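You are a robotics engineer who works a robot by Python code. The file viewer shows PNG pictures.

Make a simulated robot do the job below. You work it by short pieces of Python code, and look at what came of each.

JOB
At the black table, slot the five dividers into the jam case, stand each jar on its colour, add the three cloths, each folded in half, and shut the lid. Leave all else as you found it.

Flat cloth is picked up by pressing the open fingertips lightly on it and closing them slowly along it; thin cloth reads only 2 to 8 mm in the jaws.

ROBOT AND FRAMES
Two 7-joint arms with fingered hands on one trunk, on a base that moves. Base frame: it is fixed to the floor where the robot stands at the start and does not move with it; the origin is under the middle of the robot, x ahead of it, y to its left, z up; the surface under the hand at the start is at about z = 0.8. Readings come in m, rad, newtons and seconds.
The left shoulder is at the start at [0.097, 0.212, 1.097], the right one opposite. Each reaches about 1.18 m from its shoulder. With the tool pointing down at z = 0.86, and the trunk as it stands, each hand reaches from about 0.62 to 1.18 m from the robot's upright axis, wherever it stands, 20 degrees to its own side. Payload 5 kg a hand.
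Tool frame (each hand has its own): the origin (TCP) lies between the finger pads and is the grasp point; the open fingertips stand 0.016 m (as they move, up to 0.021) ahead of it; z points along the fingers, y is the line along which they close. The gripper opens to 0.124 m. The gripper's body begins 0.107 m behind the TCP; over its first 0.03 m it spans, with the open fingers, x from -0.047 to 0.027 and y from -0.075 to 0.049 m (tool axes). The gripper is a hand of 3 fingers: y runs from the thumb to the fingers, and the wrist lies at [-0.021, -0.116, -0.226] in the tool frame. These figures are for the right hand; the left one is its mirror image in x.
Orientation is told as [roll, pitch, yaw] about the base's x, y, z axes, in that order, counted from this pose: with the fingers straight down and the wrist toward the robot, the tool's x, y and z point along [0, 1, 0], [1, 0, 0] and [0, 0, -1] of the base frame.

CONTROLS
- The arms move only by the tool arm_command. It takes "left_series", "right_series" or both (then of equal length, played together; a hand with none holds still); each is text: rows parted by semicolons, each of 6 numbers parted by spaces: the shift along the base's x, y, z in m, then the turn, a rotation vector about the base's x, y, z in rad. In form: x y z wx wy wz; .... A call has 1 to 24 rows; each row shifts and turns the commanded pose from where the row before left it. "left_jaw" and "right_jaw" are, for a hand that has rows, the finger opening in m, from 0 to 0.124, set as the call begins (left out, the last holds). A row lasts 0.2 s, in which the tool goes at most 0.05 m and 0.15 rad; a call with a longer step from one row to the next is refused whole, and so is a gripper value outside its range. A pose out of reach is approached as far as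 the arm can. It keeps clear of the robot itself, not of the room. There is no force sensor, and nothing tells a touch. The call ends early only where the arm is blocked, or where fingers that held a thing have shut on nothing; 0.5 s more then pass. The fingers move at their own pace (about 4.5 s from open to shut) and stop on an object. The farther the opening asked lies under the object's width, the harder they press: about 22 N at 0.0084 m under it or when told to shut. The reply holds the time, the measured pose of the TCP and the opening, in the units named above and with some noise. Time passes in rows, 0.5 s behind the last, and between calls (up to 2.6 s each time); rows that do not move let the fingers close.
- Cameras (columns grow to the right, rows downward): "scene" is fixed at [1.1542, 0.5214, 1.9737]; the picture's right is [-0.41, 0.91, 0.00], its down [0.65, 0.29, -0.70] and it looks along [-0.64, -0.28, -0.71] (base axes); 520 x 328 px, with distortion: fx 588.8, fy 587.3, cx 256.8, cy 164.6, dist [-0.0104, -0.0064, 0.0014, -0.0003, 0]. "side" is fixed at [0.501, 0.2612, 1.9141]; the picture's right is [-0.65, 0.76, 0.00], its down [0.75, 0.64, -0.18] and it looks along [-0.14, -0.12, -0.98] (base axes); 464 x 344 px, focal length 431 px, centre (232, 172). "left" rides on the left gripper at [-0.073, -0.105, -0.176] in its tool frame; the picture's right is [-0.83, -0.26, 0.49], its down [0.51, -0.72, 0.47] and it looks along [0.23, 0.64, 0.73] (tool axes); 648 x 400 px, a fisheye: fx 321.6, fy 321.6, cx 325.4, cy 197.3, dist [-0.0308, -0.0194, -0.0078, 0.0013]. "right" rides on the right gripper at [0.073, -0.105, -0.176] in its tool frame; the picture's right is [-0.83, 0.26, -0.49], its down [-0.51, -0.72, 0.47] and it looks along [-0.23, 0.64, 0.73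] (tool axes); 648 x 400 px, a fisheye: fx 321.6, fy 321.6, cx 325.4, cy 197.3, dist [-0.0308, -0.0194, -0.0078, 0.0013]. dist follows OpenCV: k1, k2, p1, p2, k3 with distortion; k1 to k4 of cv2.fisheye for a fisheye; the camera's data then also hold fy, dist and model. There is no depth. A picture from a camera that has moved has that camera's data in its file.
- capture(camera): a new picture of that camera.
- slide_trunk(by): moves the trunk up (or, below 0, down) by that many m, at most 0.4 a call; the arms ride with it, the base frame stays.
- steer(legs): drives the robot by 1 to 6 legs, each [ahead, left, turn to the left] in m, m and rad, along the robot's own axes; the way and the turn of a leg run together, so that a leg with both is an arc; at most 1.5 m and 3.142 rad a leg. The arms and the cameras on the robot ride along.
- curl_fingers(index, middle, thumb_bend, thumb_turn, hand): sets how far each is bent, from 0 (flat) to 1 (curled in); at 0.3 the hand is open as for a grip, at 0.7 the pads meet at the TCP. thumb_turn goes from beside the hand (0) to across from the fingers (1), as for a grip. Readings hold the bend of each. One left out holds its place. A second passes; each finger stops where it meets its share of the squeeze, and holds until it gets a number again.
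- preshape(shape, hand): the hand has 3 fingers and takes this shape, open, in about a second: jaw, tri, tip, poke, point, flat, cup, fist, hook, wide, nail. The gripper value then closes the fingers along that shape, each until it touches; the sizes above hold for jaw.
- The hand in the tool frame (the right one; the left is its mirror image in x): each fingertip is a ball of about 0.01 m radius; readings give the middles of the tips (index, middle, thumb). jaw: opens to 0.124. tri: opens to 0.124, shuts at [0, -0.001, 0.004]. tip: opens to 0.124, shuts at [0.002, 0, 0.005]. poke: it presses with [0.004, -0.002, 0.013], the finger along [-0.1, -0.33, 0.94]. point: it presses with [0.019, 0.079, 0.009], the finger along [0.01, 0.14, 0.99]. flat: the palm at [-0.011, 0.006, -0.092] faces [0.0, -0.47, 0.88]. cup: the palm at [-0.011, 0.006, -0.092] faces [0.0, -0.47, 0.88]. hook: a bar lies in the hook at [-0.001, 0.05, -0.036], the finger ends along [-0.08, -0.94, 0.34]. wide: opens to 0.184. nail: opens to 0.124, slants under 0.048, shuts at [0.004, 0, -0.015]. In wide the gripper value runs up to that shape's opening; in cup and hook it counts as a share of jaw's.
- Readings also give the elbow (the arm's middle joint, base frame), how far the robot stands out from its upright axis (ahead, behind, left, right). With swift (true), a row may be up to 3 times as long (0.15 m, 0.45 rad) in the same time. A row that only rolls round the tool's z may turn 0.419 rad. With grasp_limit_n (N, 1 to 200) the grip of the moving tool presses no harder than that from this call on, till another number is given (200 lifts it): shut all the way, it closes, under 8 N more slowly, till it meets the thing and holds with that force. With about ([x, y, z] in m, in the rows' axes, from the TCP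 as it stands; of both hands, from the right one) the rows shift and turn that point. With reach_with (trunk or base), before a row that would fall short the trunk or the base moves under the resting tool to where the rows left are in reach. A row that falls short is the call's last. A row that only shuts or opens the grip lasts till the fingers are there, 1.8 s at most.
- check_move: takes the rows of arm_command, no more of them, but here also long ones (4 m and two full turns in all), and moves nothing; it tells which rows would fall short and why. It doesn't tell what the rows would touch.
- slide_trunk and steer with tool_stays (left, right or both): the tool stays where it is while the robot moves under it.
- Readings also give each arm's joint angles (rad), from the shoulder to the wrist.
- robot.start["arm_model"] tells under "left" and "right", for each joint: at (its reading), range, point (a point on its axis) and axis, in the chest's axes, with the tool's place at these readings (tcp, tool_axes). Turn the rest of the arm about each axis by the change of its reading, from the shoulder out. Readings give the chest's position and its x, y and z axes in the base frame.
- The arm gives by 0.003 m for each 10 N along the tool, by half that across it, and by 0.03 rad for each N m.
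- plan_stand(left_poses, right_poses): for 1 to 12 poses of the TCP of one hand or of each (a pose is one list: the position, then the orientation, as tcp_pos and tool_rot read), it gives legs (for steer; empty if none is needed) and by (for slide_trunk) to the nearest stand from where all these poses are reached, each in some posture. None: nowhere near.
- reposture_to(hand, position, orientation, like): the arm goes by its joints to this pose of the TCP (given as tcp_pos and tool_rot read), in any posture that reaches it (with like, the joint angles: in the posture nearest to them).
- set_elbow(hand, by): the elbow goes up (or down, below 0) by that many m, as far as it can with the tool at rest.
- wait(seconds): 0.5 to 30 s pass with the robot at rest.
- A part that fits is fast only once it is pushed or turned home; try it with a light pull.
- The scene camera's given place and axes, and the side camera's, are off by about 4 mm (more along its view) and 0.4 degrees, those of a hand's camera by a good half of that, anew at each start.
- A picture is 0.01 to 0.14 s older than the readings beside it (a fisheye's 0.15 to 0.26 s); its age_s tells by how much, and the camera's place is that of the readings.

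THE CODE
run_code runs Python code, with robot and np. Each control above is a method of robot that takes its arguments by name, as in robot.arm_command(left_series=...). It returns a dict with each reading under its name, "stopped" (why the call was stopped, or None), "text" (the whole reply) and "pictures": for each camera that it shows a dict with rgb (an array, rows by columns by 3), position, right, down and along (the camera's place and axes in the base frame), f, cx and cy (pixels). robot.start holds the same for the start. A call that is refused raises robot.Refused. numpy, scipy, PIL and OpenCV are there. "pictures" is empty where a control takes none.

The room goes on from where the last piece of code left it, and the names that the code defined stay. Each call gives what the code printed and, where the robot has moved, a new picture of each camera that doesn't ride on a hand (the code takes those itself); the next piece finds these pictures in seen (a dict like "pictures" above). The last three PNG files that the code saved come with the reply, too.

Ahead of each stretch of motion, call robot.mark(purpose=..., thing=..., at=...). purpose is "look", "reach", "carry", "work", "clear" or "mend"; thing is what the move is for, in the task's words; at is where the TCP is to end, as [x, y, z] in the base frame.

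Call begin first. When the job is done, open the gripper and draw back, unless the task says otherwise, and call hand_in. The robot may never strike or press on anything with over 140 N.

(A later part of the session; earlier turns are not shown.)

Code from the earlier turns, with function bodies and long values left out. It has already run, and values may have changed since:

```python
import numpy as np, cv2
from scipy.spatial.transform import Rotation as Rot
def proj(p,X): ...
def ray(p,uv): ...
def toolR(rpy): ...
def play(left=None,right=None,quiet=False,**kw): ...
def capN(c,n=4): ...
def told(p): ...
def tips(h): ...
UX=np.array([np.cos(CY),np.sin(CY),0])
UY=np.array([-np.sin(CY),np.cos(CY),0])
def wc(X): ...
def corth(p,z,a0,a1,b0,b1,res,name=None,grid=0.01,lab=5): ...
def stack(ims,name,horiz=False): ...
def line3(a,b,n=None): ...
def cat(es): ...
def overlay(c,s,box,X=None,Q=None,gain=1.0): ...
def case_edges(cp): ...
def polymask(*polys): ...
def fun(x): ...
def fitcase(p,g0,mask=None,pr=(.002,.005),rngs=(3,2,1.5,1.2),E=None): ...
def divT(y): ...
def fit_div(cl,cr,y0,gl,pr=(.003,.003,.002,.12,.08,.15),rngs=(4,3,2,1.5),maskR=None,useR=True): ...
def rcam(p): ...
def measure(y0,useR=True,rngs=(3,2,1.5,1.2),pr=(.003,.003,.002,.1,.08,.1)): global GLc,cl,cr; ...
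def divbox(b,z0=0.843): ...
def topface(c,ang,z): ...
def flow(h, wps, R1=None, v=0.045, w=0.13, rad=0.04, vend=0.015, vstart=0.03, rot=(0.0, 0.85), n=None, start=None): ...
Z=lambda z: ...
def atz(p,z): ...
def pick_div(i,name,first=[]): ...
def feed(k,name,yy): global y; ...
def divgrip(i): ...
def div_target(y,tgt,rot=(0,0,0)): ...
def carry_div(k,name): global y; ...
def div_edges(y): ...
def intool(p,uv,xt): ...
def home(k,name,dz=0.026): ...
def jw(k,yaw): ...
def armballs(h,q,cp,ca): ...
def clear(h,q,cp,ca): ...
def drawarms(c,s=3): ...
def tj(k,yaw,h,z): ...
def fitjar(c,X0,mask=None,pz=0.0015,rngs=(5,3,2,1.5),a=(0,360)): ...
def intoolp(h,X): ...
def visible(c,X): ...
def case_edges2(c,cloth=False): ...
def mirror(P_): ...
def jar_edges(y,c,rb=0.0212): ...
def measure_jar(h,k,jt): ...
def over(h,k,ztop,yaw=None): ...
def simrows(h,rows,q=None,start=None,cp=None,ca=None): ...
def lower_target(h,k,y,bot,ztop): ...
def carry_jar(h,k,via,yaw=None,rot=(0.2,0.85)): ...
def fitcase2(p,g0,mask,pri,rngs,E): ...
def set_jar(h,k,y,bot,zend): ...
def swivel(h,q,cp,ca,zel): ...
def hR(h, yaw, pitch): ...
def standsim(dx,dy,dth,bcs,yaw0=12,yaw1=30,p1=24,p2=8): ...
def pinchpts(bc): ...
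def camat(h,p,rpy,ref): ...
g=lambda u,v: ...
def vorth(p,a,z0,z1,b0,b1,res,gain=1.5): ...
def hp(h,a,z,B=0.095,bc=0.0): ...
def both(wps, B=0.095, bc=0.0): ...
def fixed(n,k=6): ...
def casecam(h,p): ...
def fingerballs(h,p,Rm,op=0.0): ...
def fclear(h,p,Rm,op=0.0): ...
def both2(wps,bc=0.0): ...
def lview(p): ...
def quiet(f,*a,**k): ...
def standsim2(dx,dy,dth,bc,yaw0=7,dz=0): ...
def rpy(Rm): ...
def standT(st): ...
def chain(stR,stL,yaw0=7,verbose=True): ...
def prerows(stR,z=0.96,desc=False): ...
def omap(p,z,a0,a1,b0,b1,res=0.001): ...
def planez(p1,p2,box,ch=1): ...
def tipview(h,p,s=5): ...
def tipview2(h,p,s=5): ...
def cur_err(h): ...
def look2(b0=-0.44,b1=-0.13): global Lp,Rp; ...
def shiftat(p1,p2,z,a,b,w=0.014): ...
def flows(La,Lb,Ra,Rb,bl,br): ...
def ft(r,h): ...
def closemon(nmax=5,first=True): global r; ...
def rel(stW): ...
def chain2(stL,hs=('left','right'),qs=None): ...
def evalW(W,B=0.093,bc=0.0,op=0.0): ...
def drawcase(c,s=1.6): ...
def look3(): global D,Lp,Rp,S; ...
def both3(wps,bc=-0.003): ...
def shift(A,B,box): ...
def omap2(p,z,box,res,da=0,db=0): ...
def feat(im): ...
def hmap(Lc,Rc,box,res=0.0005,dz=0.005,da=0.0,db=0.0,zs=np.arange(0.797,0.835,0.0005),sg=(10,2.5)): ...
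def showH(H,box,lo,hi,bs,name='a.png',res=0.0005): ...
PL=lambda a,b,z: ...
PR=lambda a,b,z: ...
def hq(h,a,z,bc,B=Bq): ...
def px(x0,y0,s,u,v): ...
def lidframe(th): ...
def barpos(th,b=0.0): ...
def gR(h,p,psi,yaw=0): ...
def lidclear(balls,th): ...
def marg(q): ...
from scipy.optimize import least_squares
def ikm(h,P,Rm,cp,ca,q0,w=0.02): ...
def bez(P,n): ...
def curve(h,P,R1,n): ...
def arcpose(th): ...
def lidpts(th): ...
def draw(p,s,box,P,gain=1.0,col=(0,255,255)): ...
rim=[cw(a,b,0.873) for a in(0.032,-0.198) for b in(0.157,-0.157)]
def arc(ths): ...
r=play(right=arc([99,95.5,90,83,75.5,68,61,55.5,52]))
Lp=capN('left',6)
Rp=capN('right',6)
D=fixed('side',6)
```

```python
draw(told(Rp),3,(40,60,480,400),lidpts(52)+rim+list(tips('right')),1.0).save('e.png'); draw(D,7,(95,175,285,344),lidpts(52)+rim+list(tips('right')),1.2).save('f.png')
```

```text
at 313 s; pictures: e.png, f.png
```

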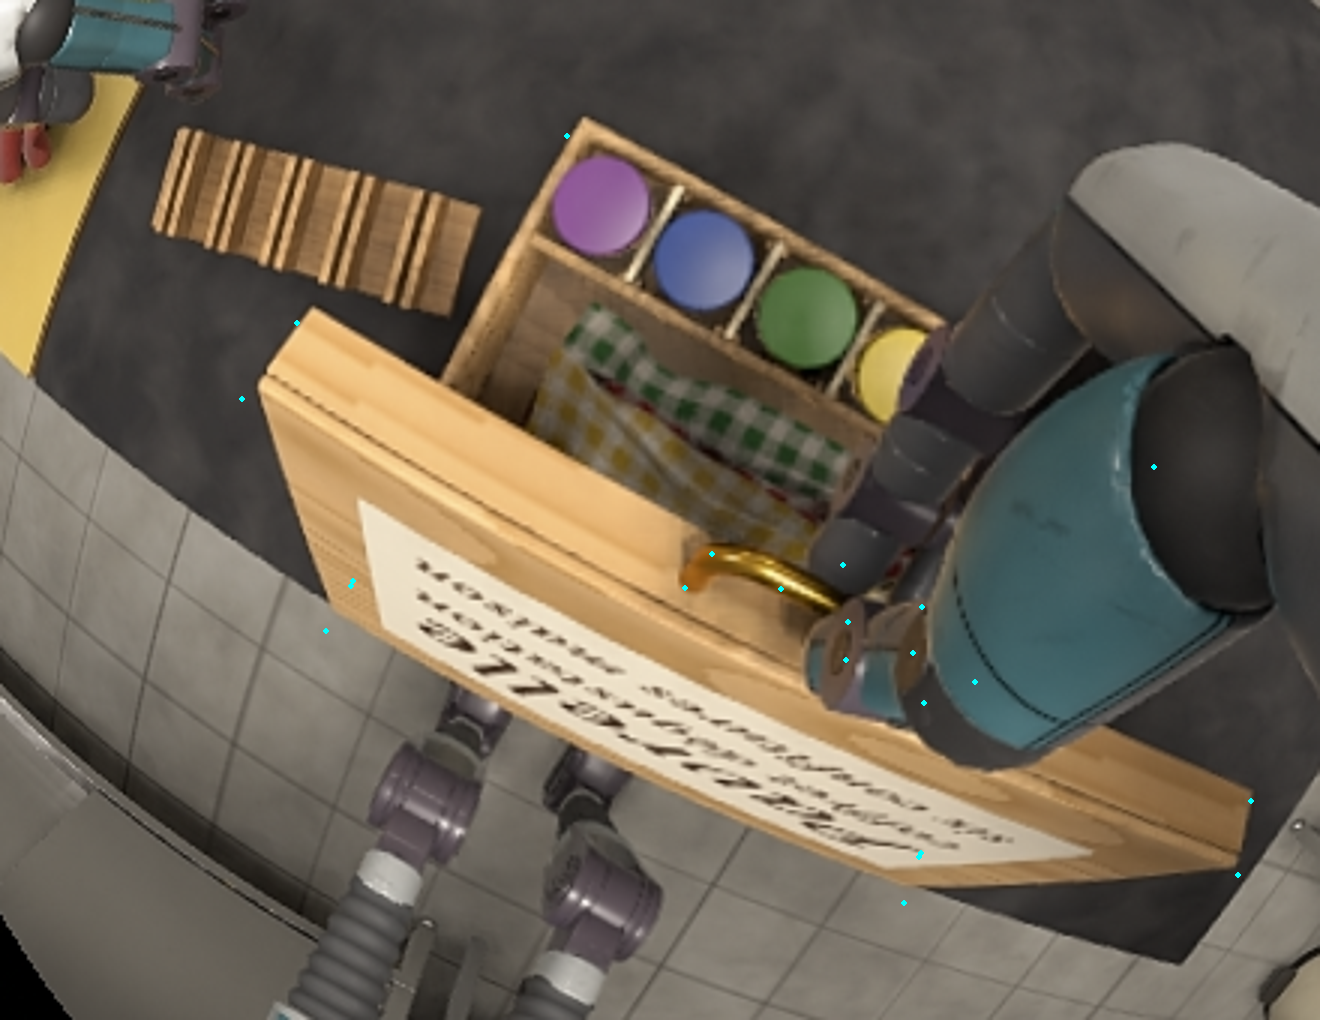

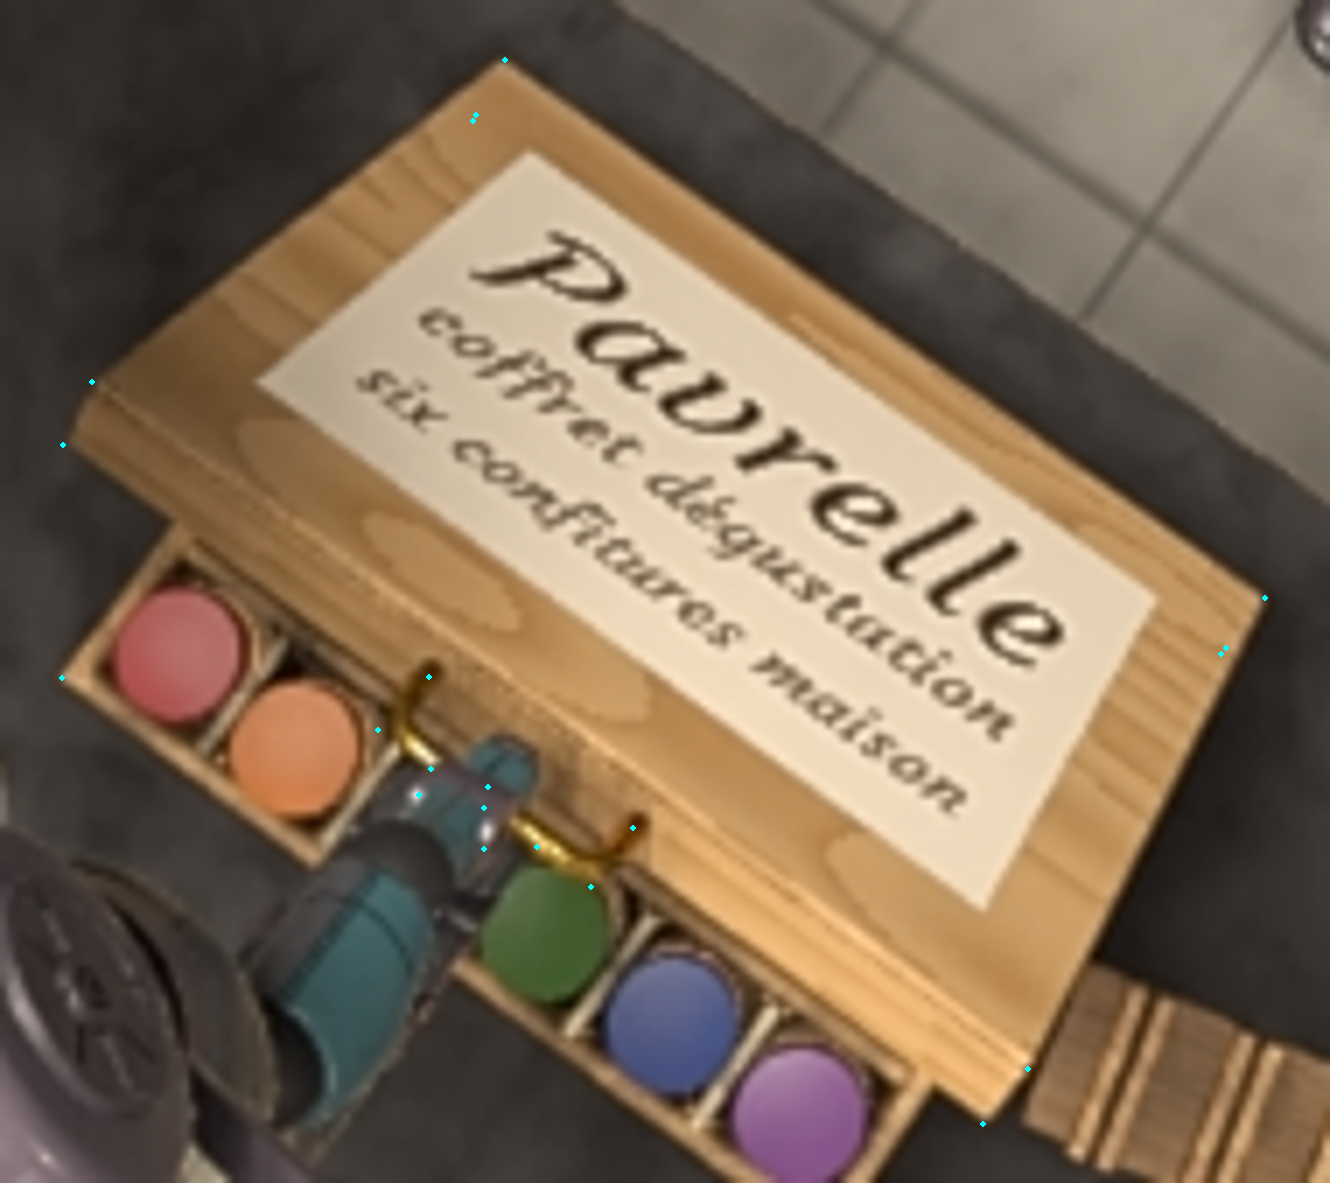

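```python
T=told(Rp)
obs={'rim':(585,117),0:(314,308),1:(261,384),2:(1252,792),3:(1236,861),5:(333,608),13:(692,577)}
def model(x):
    th,t,w=x[0],x[1:4],x[4:7]; Lx=lidpts(th); c=np.array(T['position'])
    f=lambda X:c+Rot.from_rotvec(w).apply(X+t-c)
    return {k:f(rim[0] if k=='rim' else Lx[k]) for k in obs},f(barpos(th))
def res(x):
    M,_=model(x)
    return np.r_[np.concatenate([proj(T,M[k])-np.array(px(40,60,3,*v)) for k,v in obs.items()]),x[4:7]/0.006]
s=least_squares(res,np.r_[52,np.zeros(6)]); print(s.x.round(4),np.abs(s.fun).max().round(2))
_,bar=model(s.x); Rt=toolR(r['right_tool_rot']); print('bar in tool',(Rt.T@(bar-np.array(r['right_tcp_pos']))).round(4),'t case',np.round([s.x[1:4]@UX,s.x[1:4]@UY,s.x[3]],4))
```

```text
[ 5.37614e+01  9.70000e-03 -1.40000e-03 -8.10000e-03  3.60000e-03
 -2.00000e-04 -7.90000e-03] 1.52
bar in tool [0.0003 0.0011 0.0058] t case [ 0.0095 -0.0024 -0.0081]
at 313 s; pictures: none, as the robot has not moved
```

```python
r=play(right=arc([49,43.5,37,30.5,24,18,13,9,6,4]))
print(r['right_fingertips'],r['right_bend'])
D=fixed('side',6); Lp=capN('left',6);Rp=capN('right',6)
draw(told(Rp),3,(40,60,480,400),lidpts(4)+rim+list(tips('right')),1.2).save('e.png'); draw(told(Lp),4.5,(320,0,648,240),lidpts(4)+rim+list(tips('right'))).save('f.png')
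```

```text
t 315.6 stopped None
right [0.7505, 0.218, 0.9069] [0.073, 1.056, 0.096] gap 0.0026 elbow [0.56, -0.0961, 1.1641] q [1.866, 0.169, -1.534, 0.944, 1.74, -1.751, 0.771]
  err [ 3.2 -1.6  1.9] [ 0.002  0.    -0.006]
[[0.0076, 0.0088, 0.0052], [-0.0151, 0.0109, 0.0053], [-0.0008, -0.0131, 0.0032]] [0.7, 0.7, 0.68, 1.0]
at 316 s; pictures: scene, side, e.png, f.png
```

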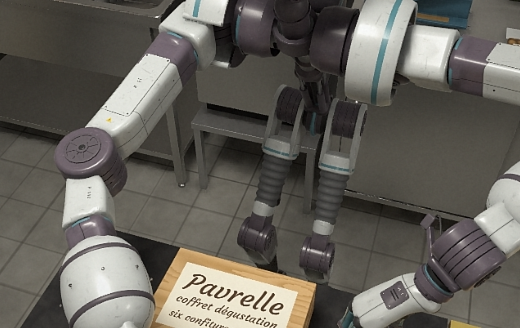

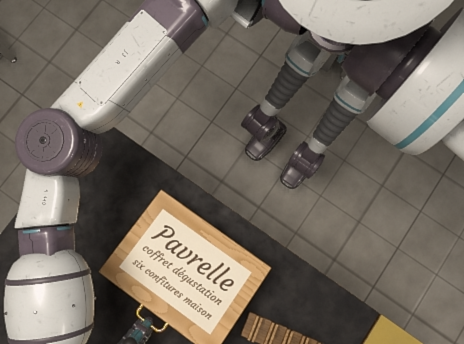

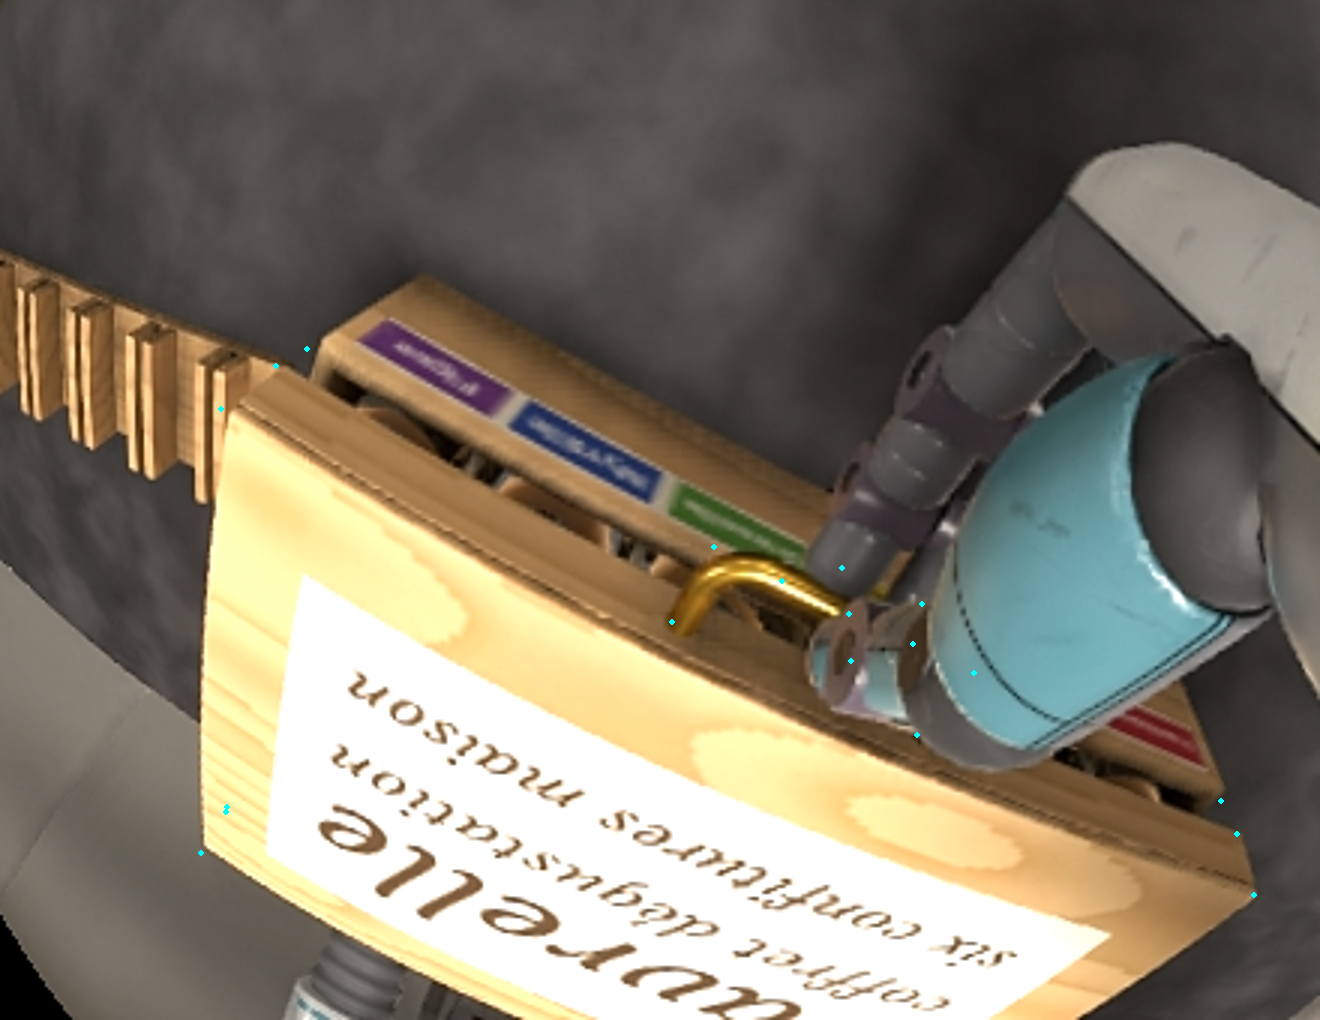

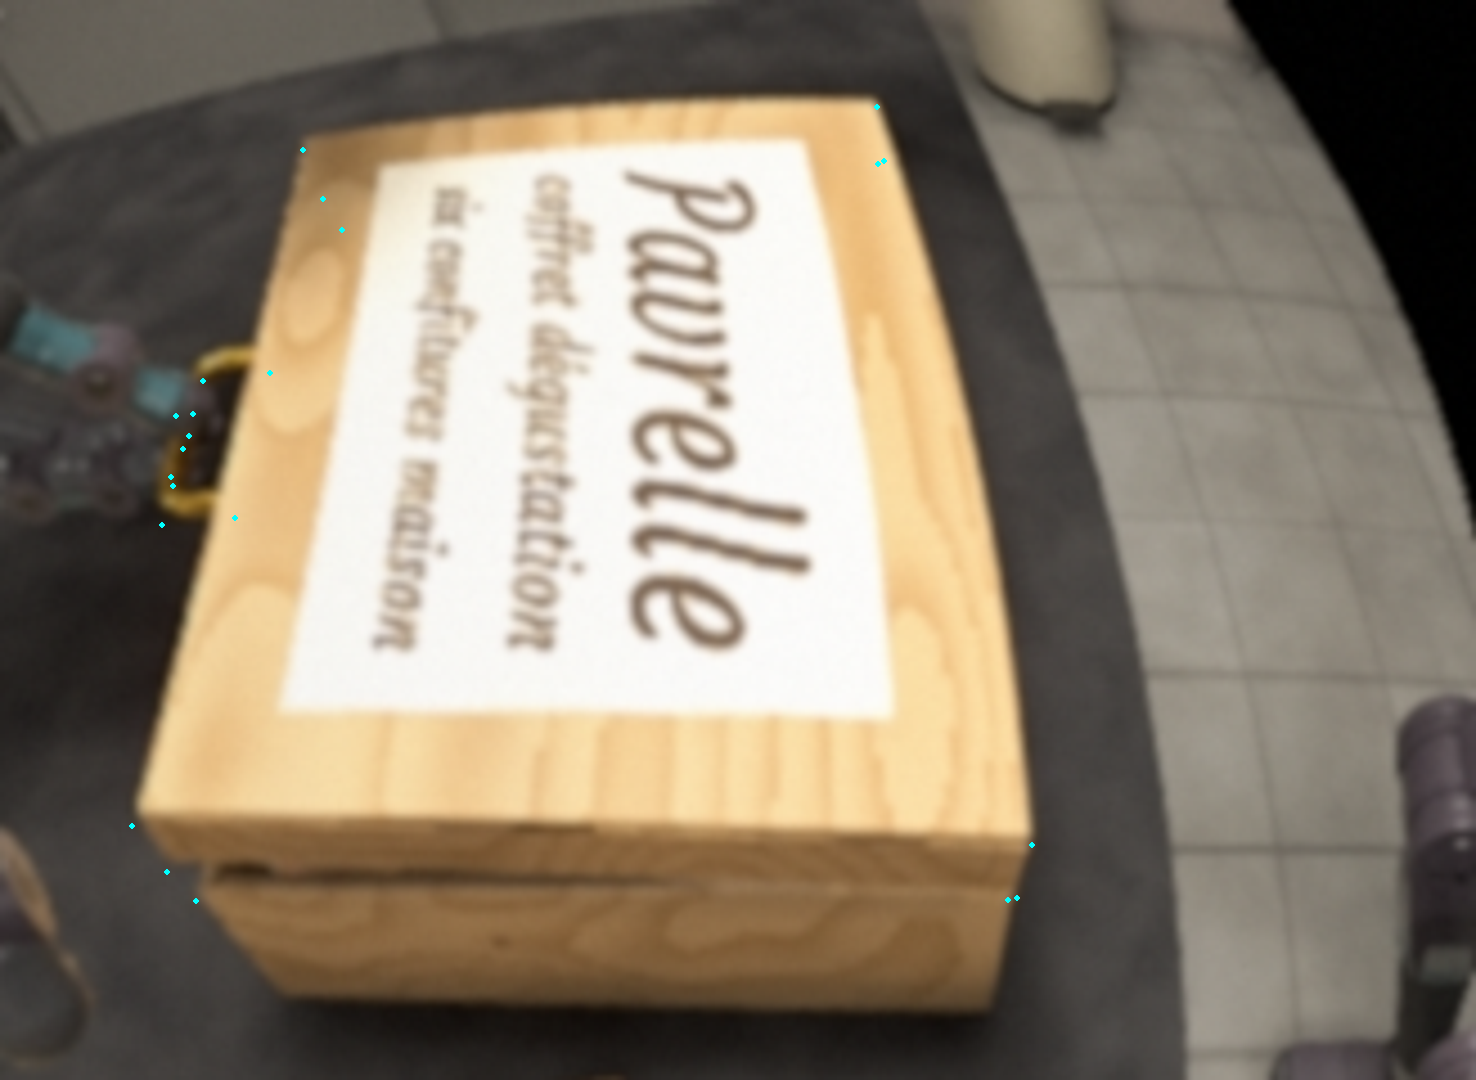

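```python
r=play(right=arc([2,0.4,-0.7,-1.3]))
print(r['right_fingertips'],r['right_bend'])
Lp=capN('left',6);Rp=capN('right',6)
draw(told(Rp),3,(40,60,480,400),[],1.3).save('e.png'); draw(told(Lp),5,(320,60,590,250),[]).save('f.png')
```

```text
t 316.8 stopped None
right [0.7509, 0.2195, 0.8895] [0.077, 1.096, 0.101] gap 0.0048 elbow [0.558, -0.078, 1.1509] q [1.84, 0.131, -1.534, 0.859, 1.74, -1.77, 0.726]
  err [ 2.  -0.3  8.6] [ 0.003  0.006 -0.005]
[[0.0079, 0.0027, 0.0021], [-0.0143, 0.0047, 0.0035], [0.0005, -0.0222, 0.0047]] [0.72, 0.71, 0.68, 1.0]
at 317 s; pictures: scene, side, e.png, f.png
```

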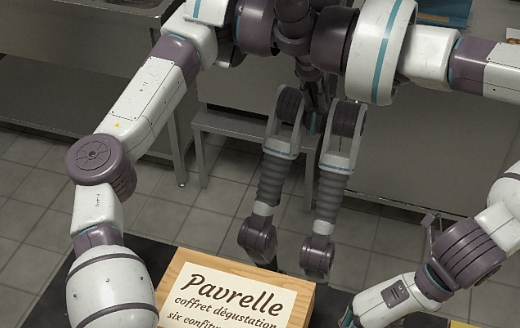

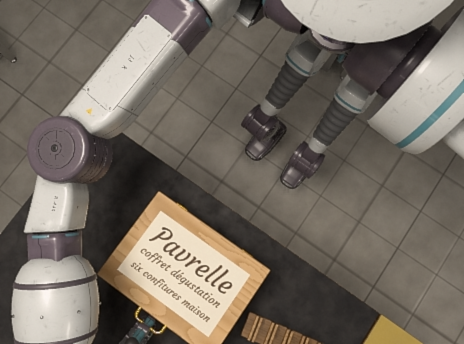

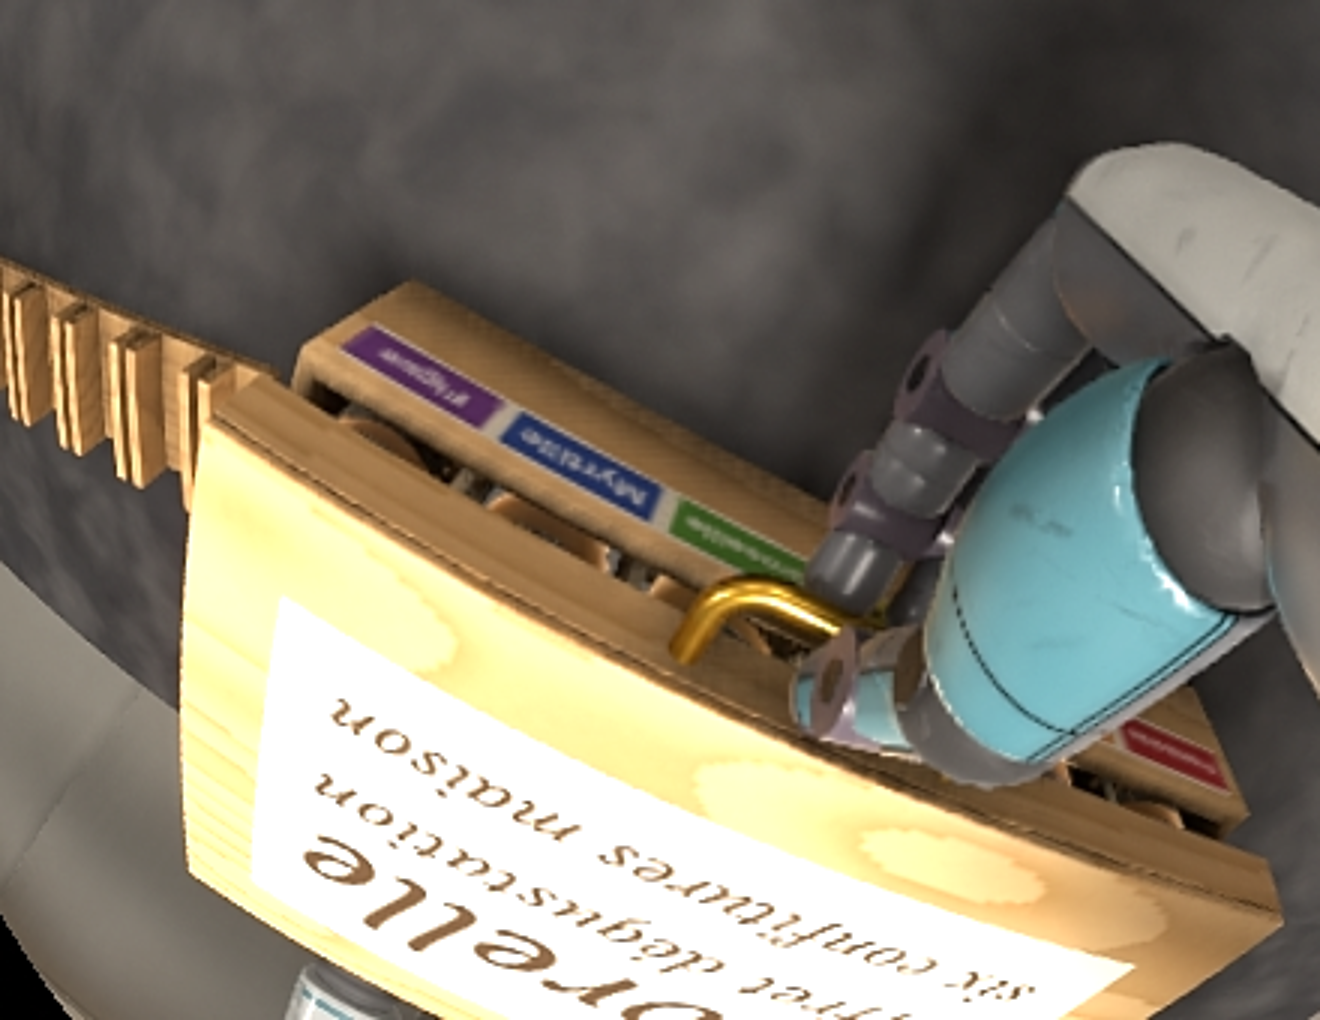

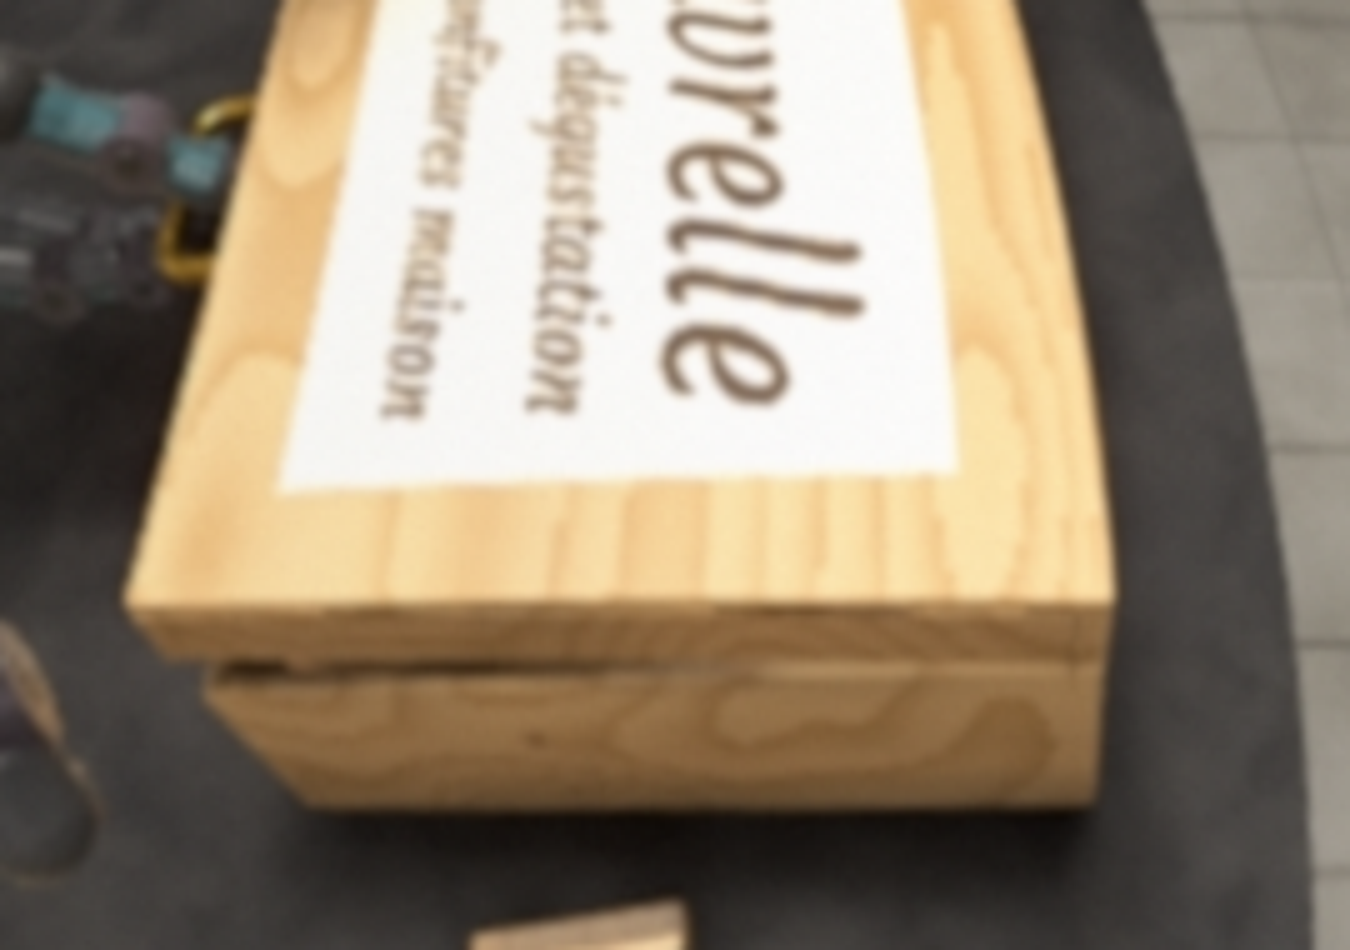

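```python
Rp_press,Lp_press=Rp,Lp
A=corth(T,0.892,-0.045,0.06,-0.06,0.18,0.00018); B_=corth(T,0.873,-0.045,0.06,-0.06,0.18,0.00018)
stack([A,B_],'c.png'); print(wc(T['position']))
draw(told(Rp),7,(120,140,320,290),[],2.0).save('e.png'); draw(told(Rp),9,(370,270,470,360),[],2.2).save('f.png')
```

```text
[1.10145115e-03 5.86032211e-02 1.29395704e+00]
at 317 s; pictures: c.png, e.png, f.png
```

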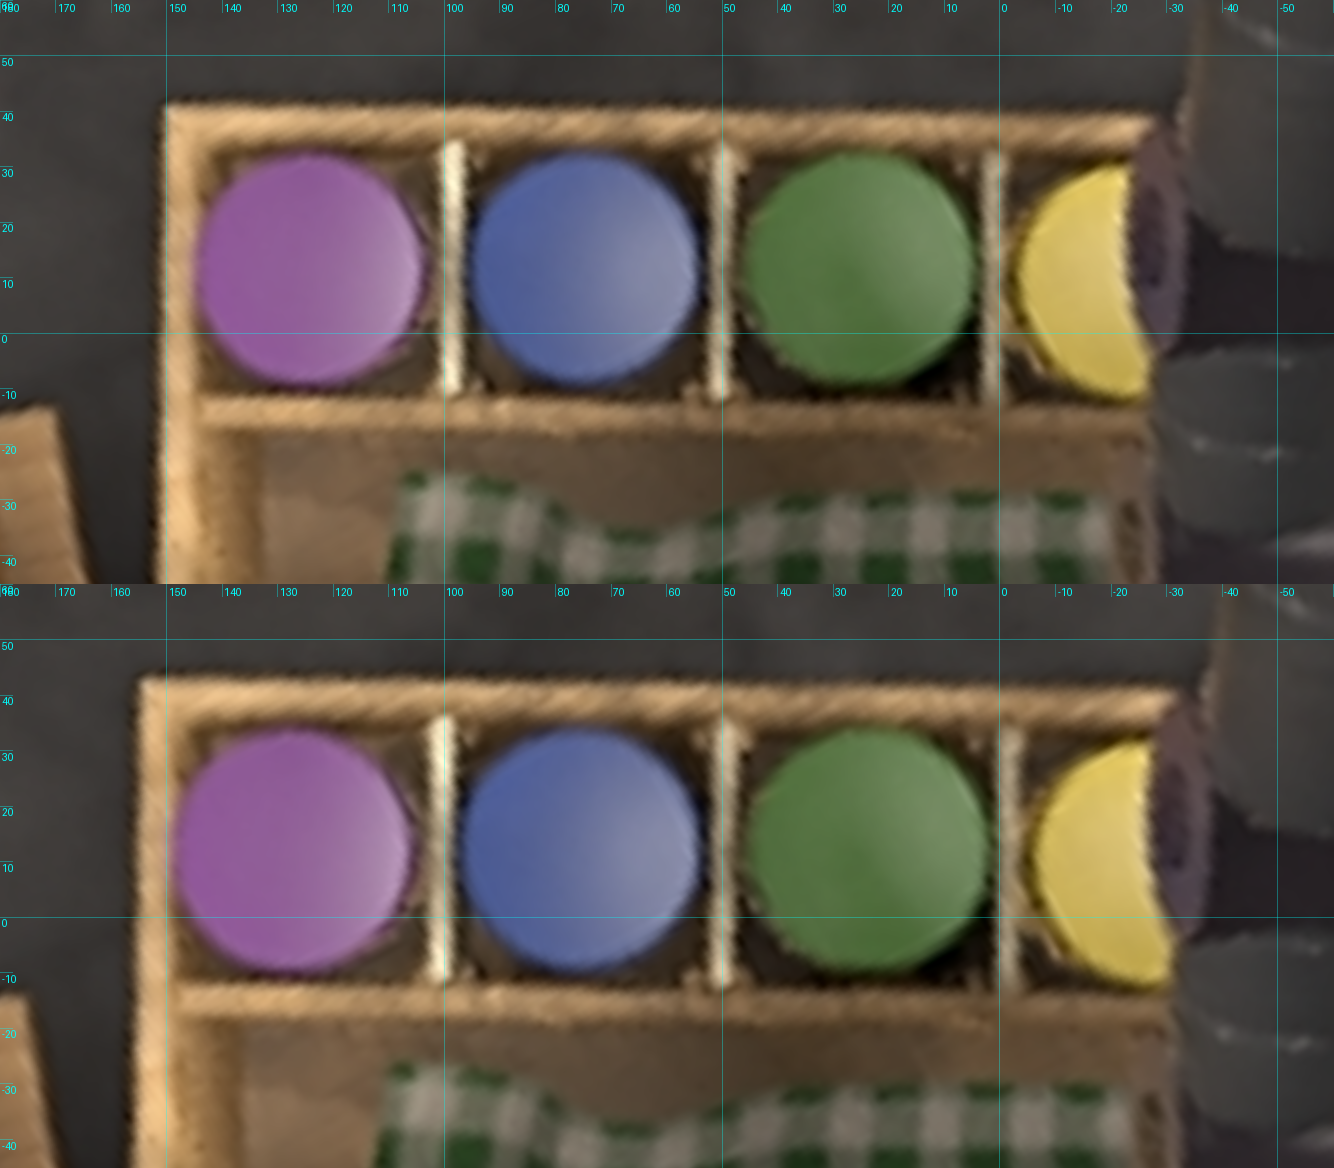

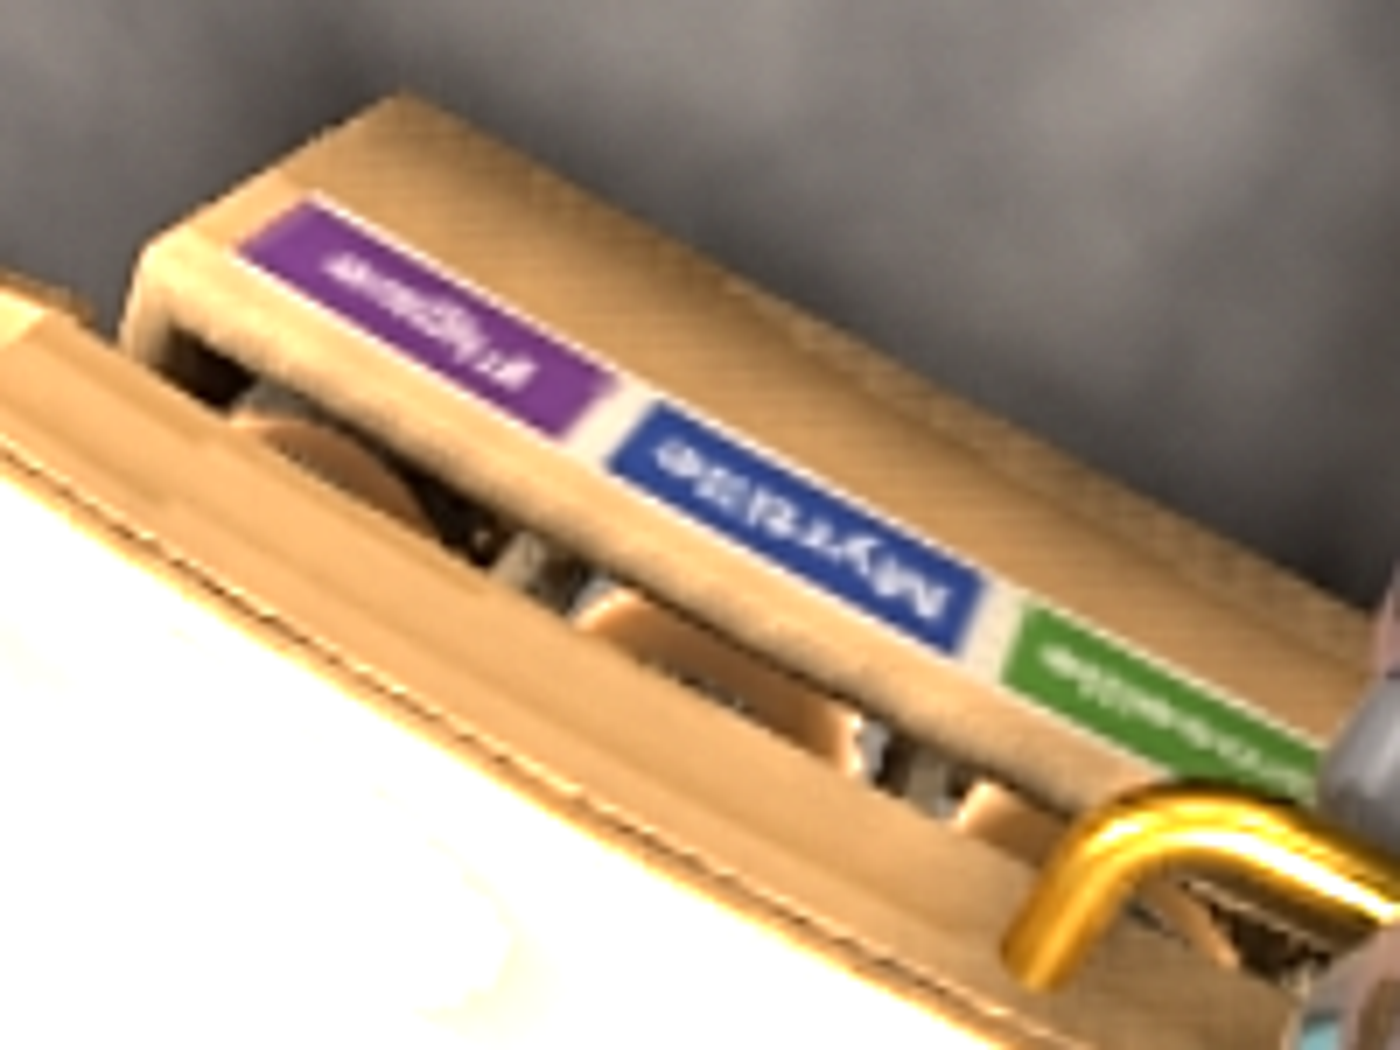

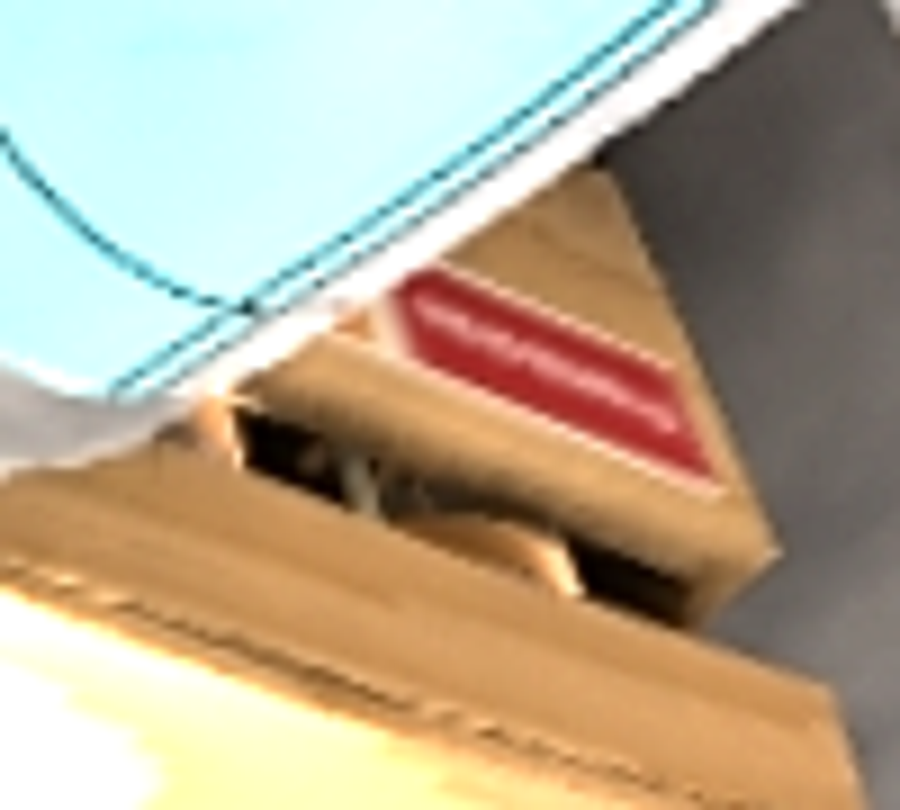

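```python
TP=told(Rp_press); c=np.array(TP['position'])
def ona(p,uv,a):
    o=np.array(p['position']); v=ray(p,uv); v=v[1] if isinstance(v,tuple) else v
    t=(a-wc(o)[0])/(v@UX); return wc(o+t*v)
for a in(0.034,0.038,0.042):
    L=[ona(TP,px(120,140,7,*uv),a) for uv in((403,92),(146,246),(50,307))]+[ona(TP,px(40,60,3,213,415),a)]
    Rr_=[ona(TP,px(370,270,9,*uv),a) for uv in((608,168),(779,553),(826,686))]+[ona(TP,px(40,60,3,1282,921),a)]
    print(a,'L z',np.round([x[2] for x in L],4),'b',np.round([x[1] for x in L],4),'\n      R z',np.round([x[2] for x in Rr_],4),'b',np.round([x[1] for x in Rr_],4))
vorth(TP,0.038,0.79,0.93,-0.17,0.17,0.00025,1.6).save('c.png')
D=fixed('side',6); S=fixed('scene',6)
draw(D,7,(95,175,285,344),lidpts(5)+rim,1.2).save('f.png')
```

```text
0.034 L z [0.7974 0.8618 0.8815 0.9062] b [0.1553 0.1582 0.1591 0.1573] 
      R z [0.7964 0.8621 0.8826 0.91  ] b [-0.158  -0.1654 -0.1659 -0.164 ]
0.038 L z [0.8049 0.8675 0.8867 0.9107] b [0.1527 0.1554 0.1563 0.1546] 
      R z [0.8039 0.8678 0.8878 0.9144] b [-0.152  -0.1592 -0.1596 -0.1578]
0.042 L z [0.8124 0.8732 0.8919 0.9152] b [0.15   0.1527 0.1536 0.1519] 
      R z [0.8114 0.8736 0.8929 0.9188] b [-0.146  -0.1529 -0.1534 -0.1516]
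at 317 s; pictures: c.png, f.png
```

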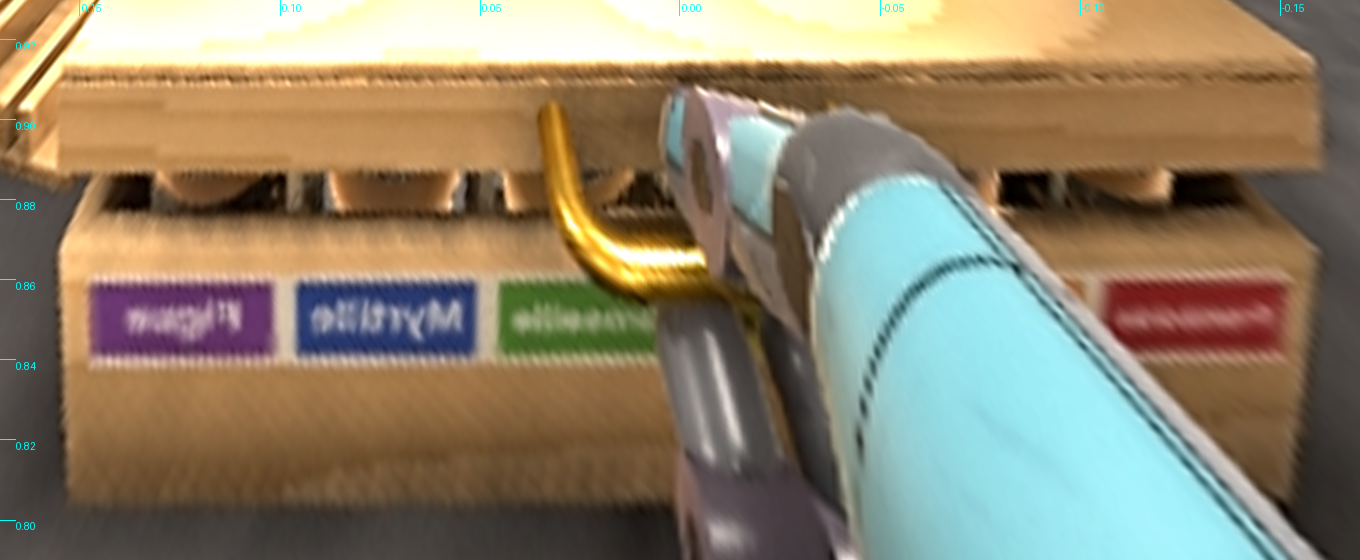

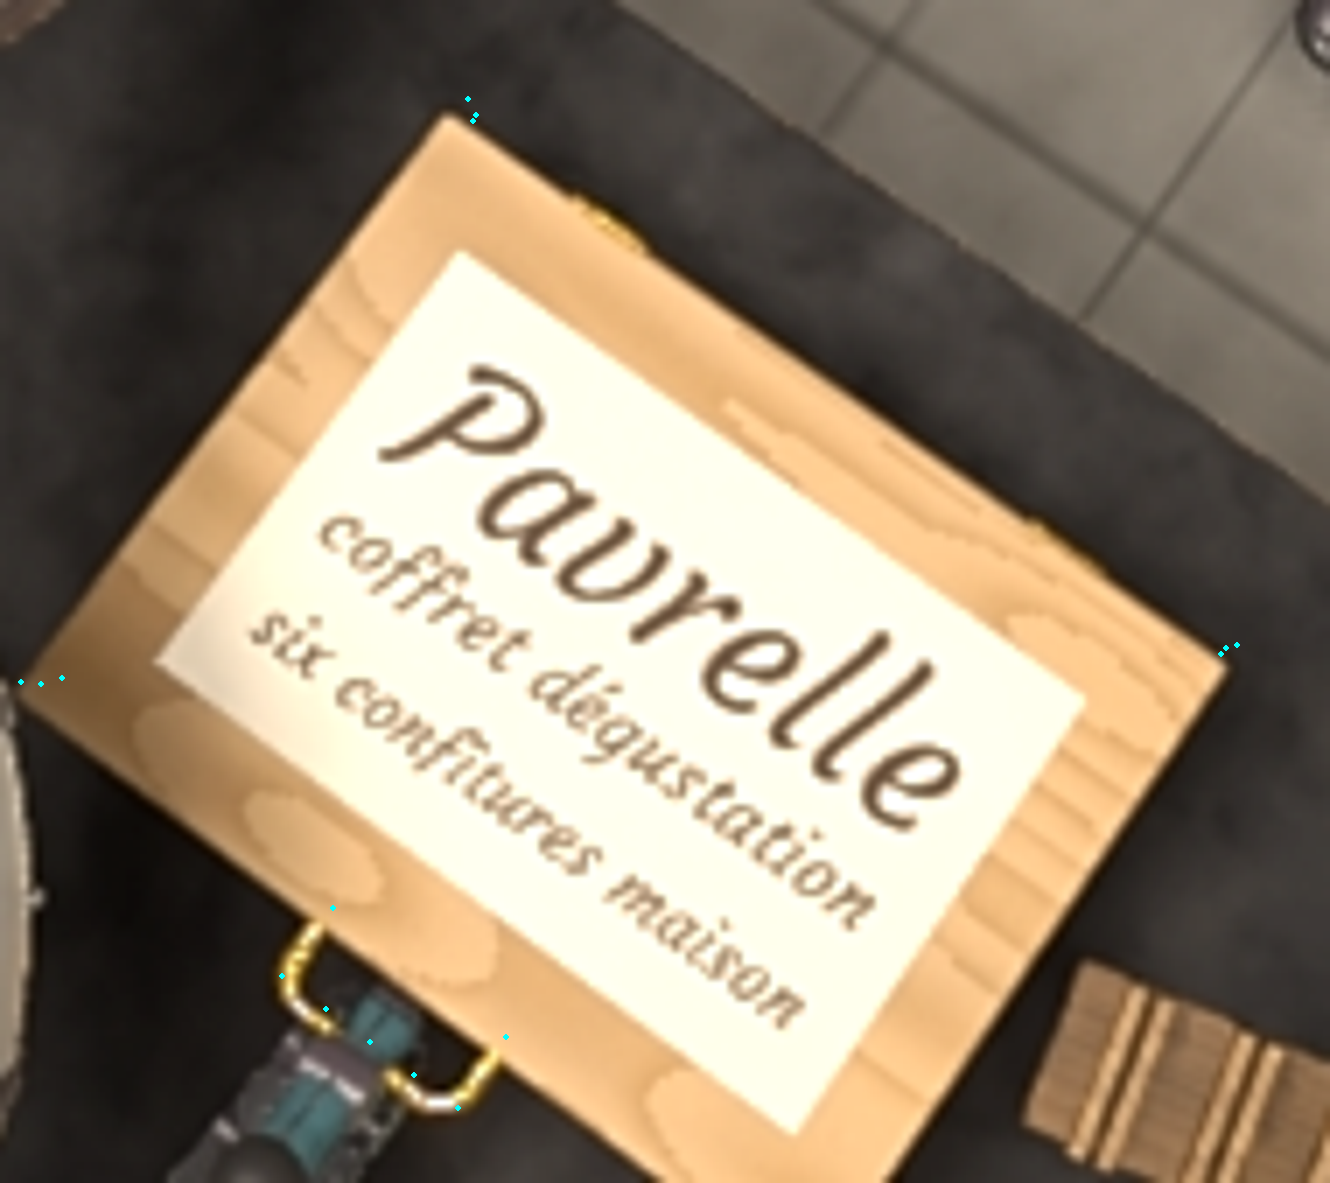

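```python
robot.mark(purpose='mend',thing='lid',at=[float(x) for x in arcpose(52)[0]])
r=play(right=arc([-0.3,0.8,1.9,3,4.2,6,9,14,20.5,27.5,34.5,41,46.5,50,52]))
print(r['right_fingertips'],r['right_bend'])
D52=fixed('side',10); Lp=capN('left',6);Rp=capN('right',8); T2=told(Rp)
A=corth(T2,0.892,-0.045,0.06,-0.06,0.18,0.00018); B_=corth(T2,0.873,-0.045,0.06,-0.06,0.18,0.00018)
stack([A,B_],'c.png')
draw(D52,7,(95,175,285,344),lidpts(52)+rim,1.2).save('f.png')
draw(T2,3,(40,60,480,400),list(tips('right')),1.0).save('e.png')
```

```text
t 320.2 stopped None
right [0.6408, 0.2086, 1.0853] [0.064, 0.742, 0.094] gap 0.0019 elbow [0.5381, -0.2254, 1.267] q [2.072, 0.445, -1.445, 1.669, 1.726, -1.696, 1.213]
  err [ 0.4 -0.4 -2.9] [-0.004  0.002 -0.002]
[[0.0072, 0.0055, 0.0024], [-0.0163, 0.0048, 0.0035], [-0.0001, -0.013, 0.0027]] [0.71, 0.71, 0.69, 1.0]
at 320 s; pictures: scene, side, c.png, f.png, e.png
```

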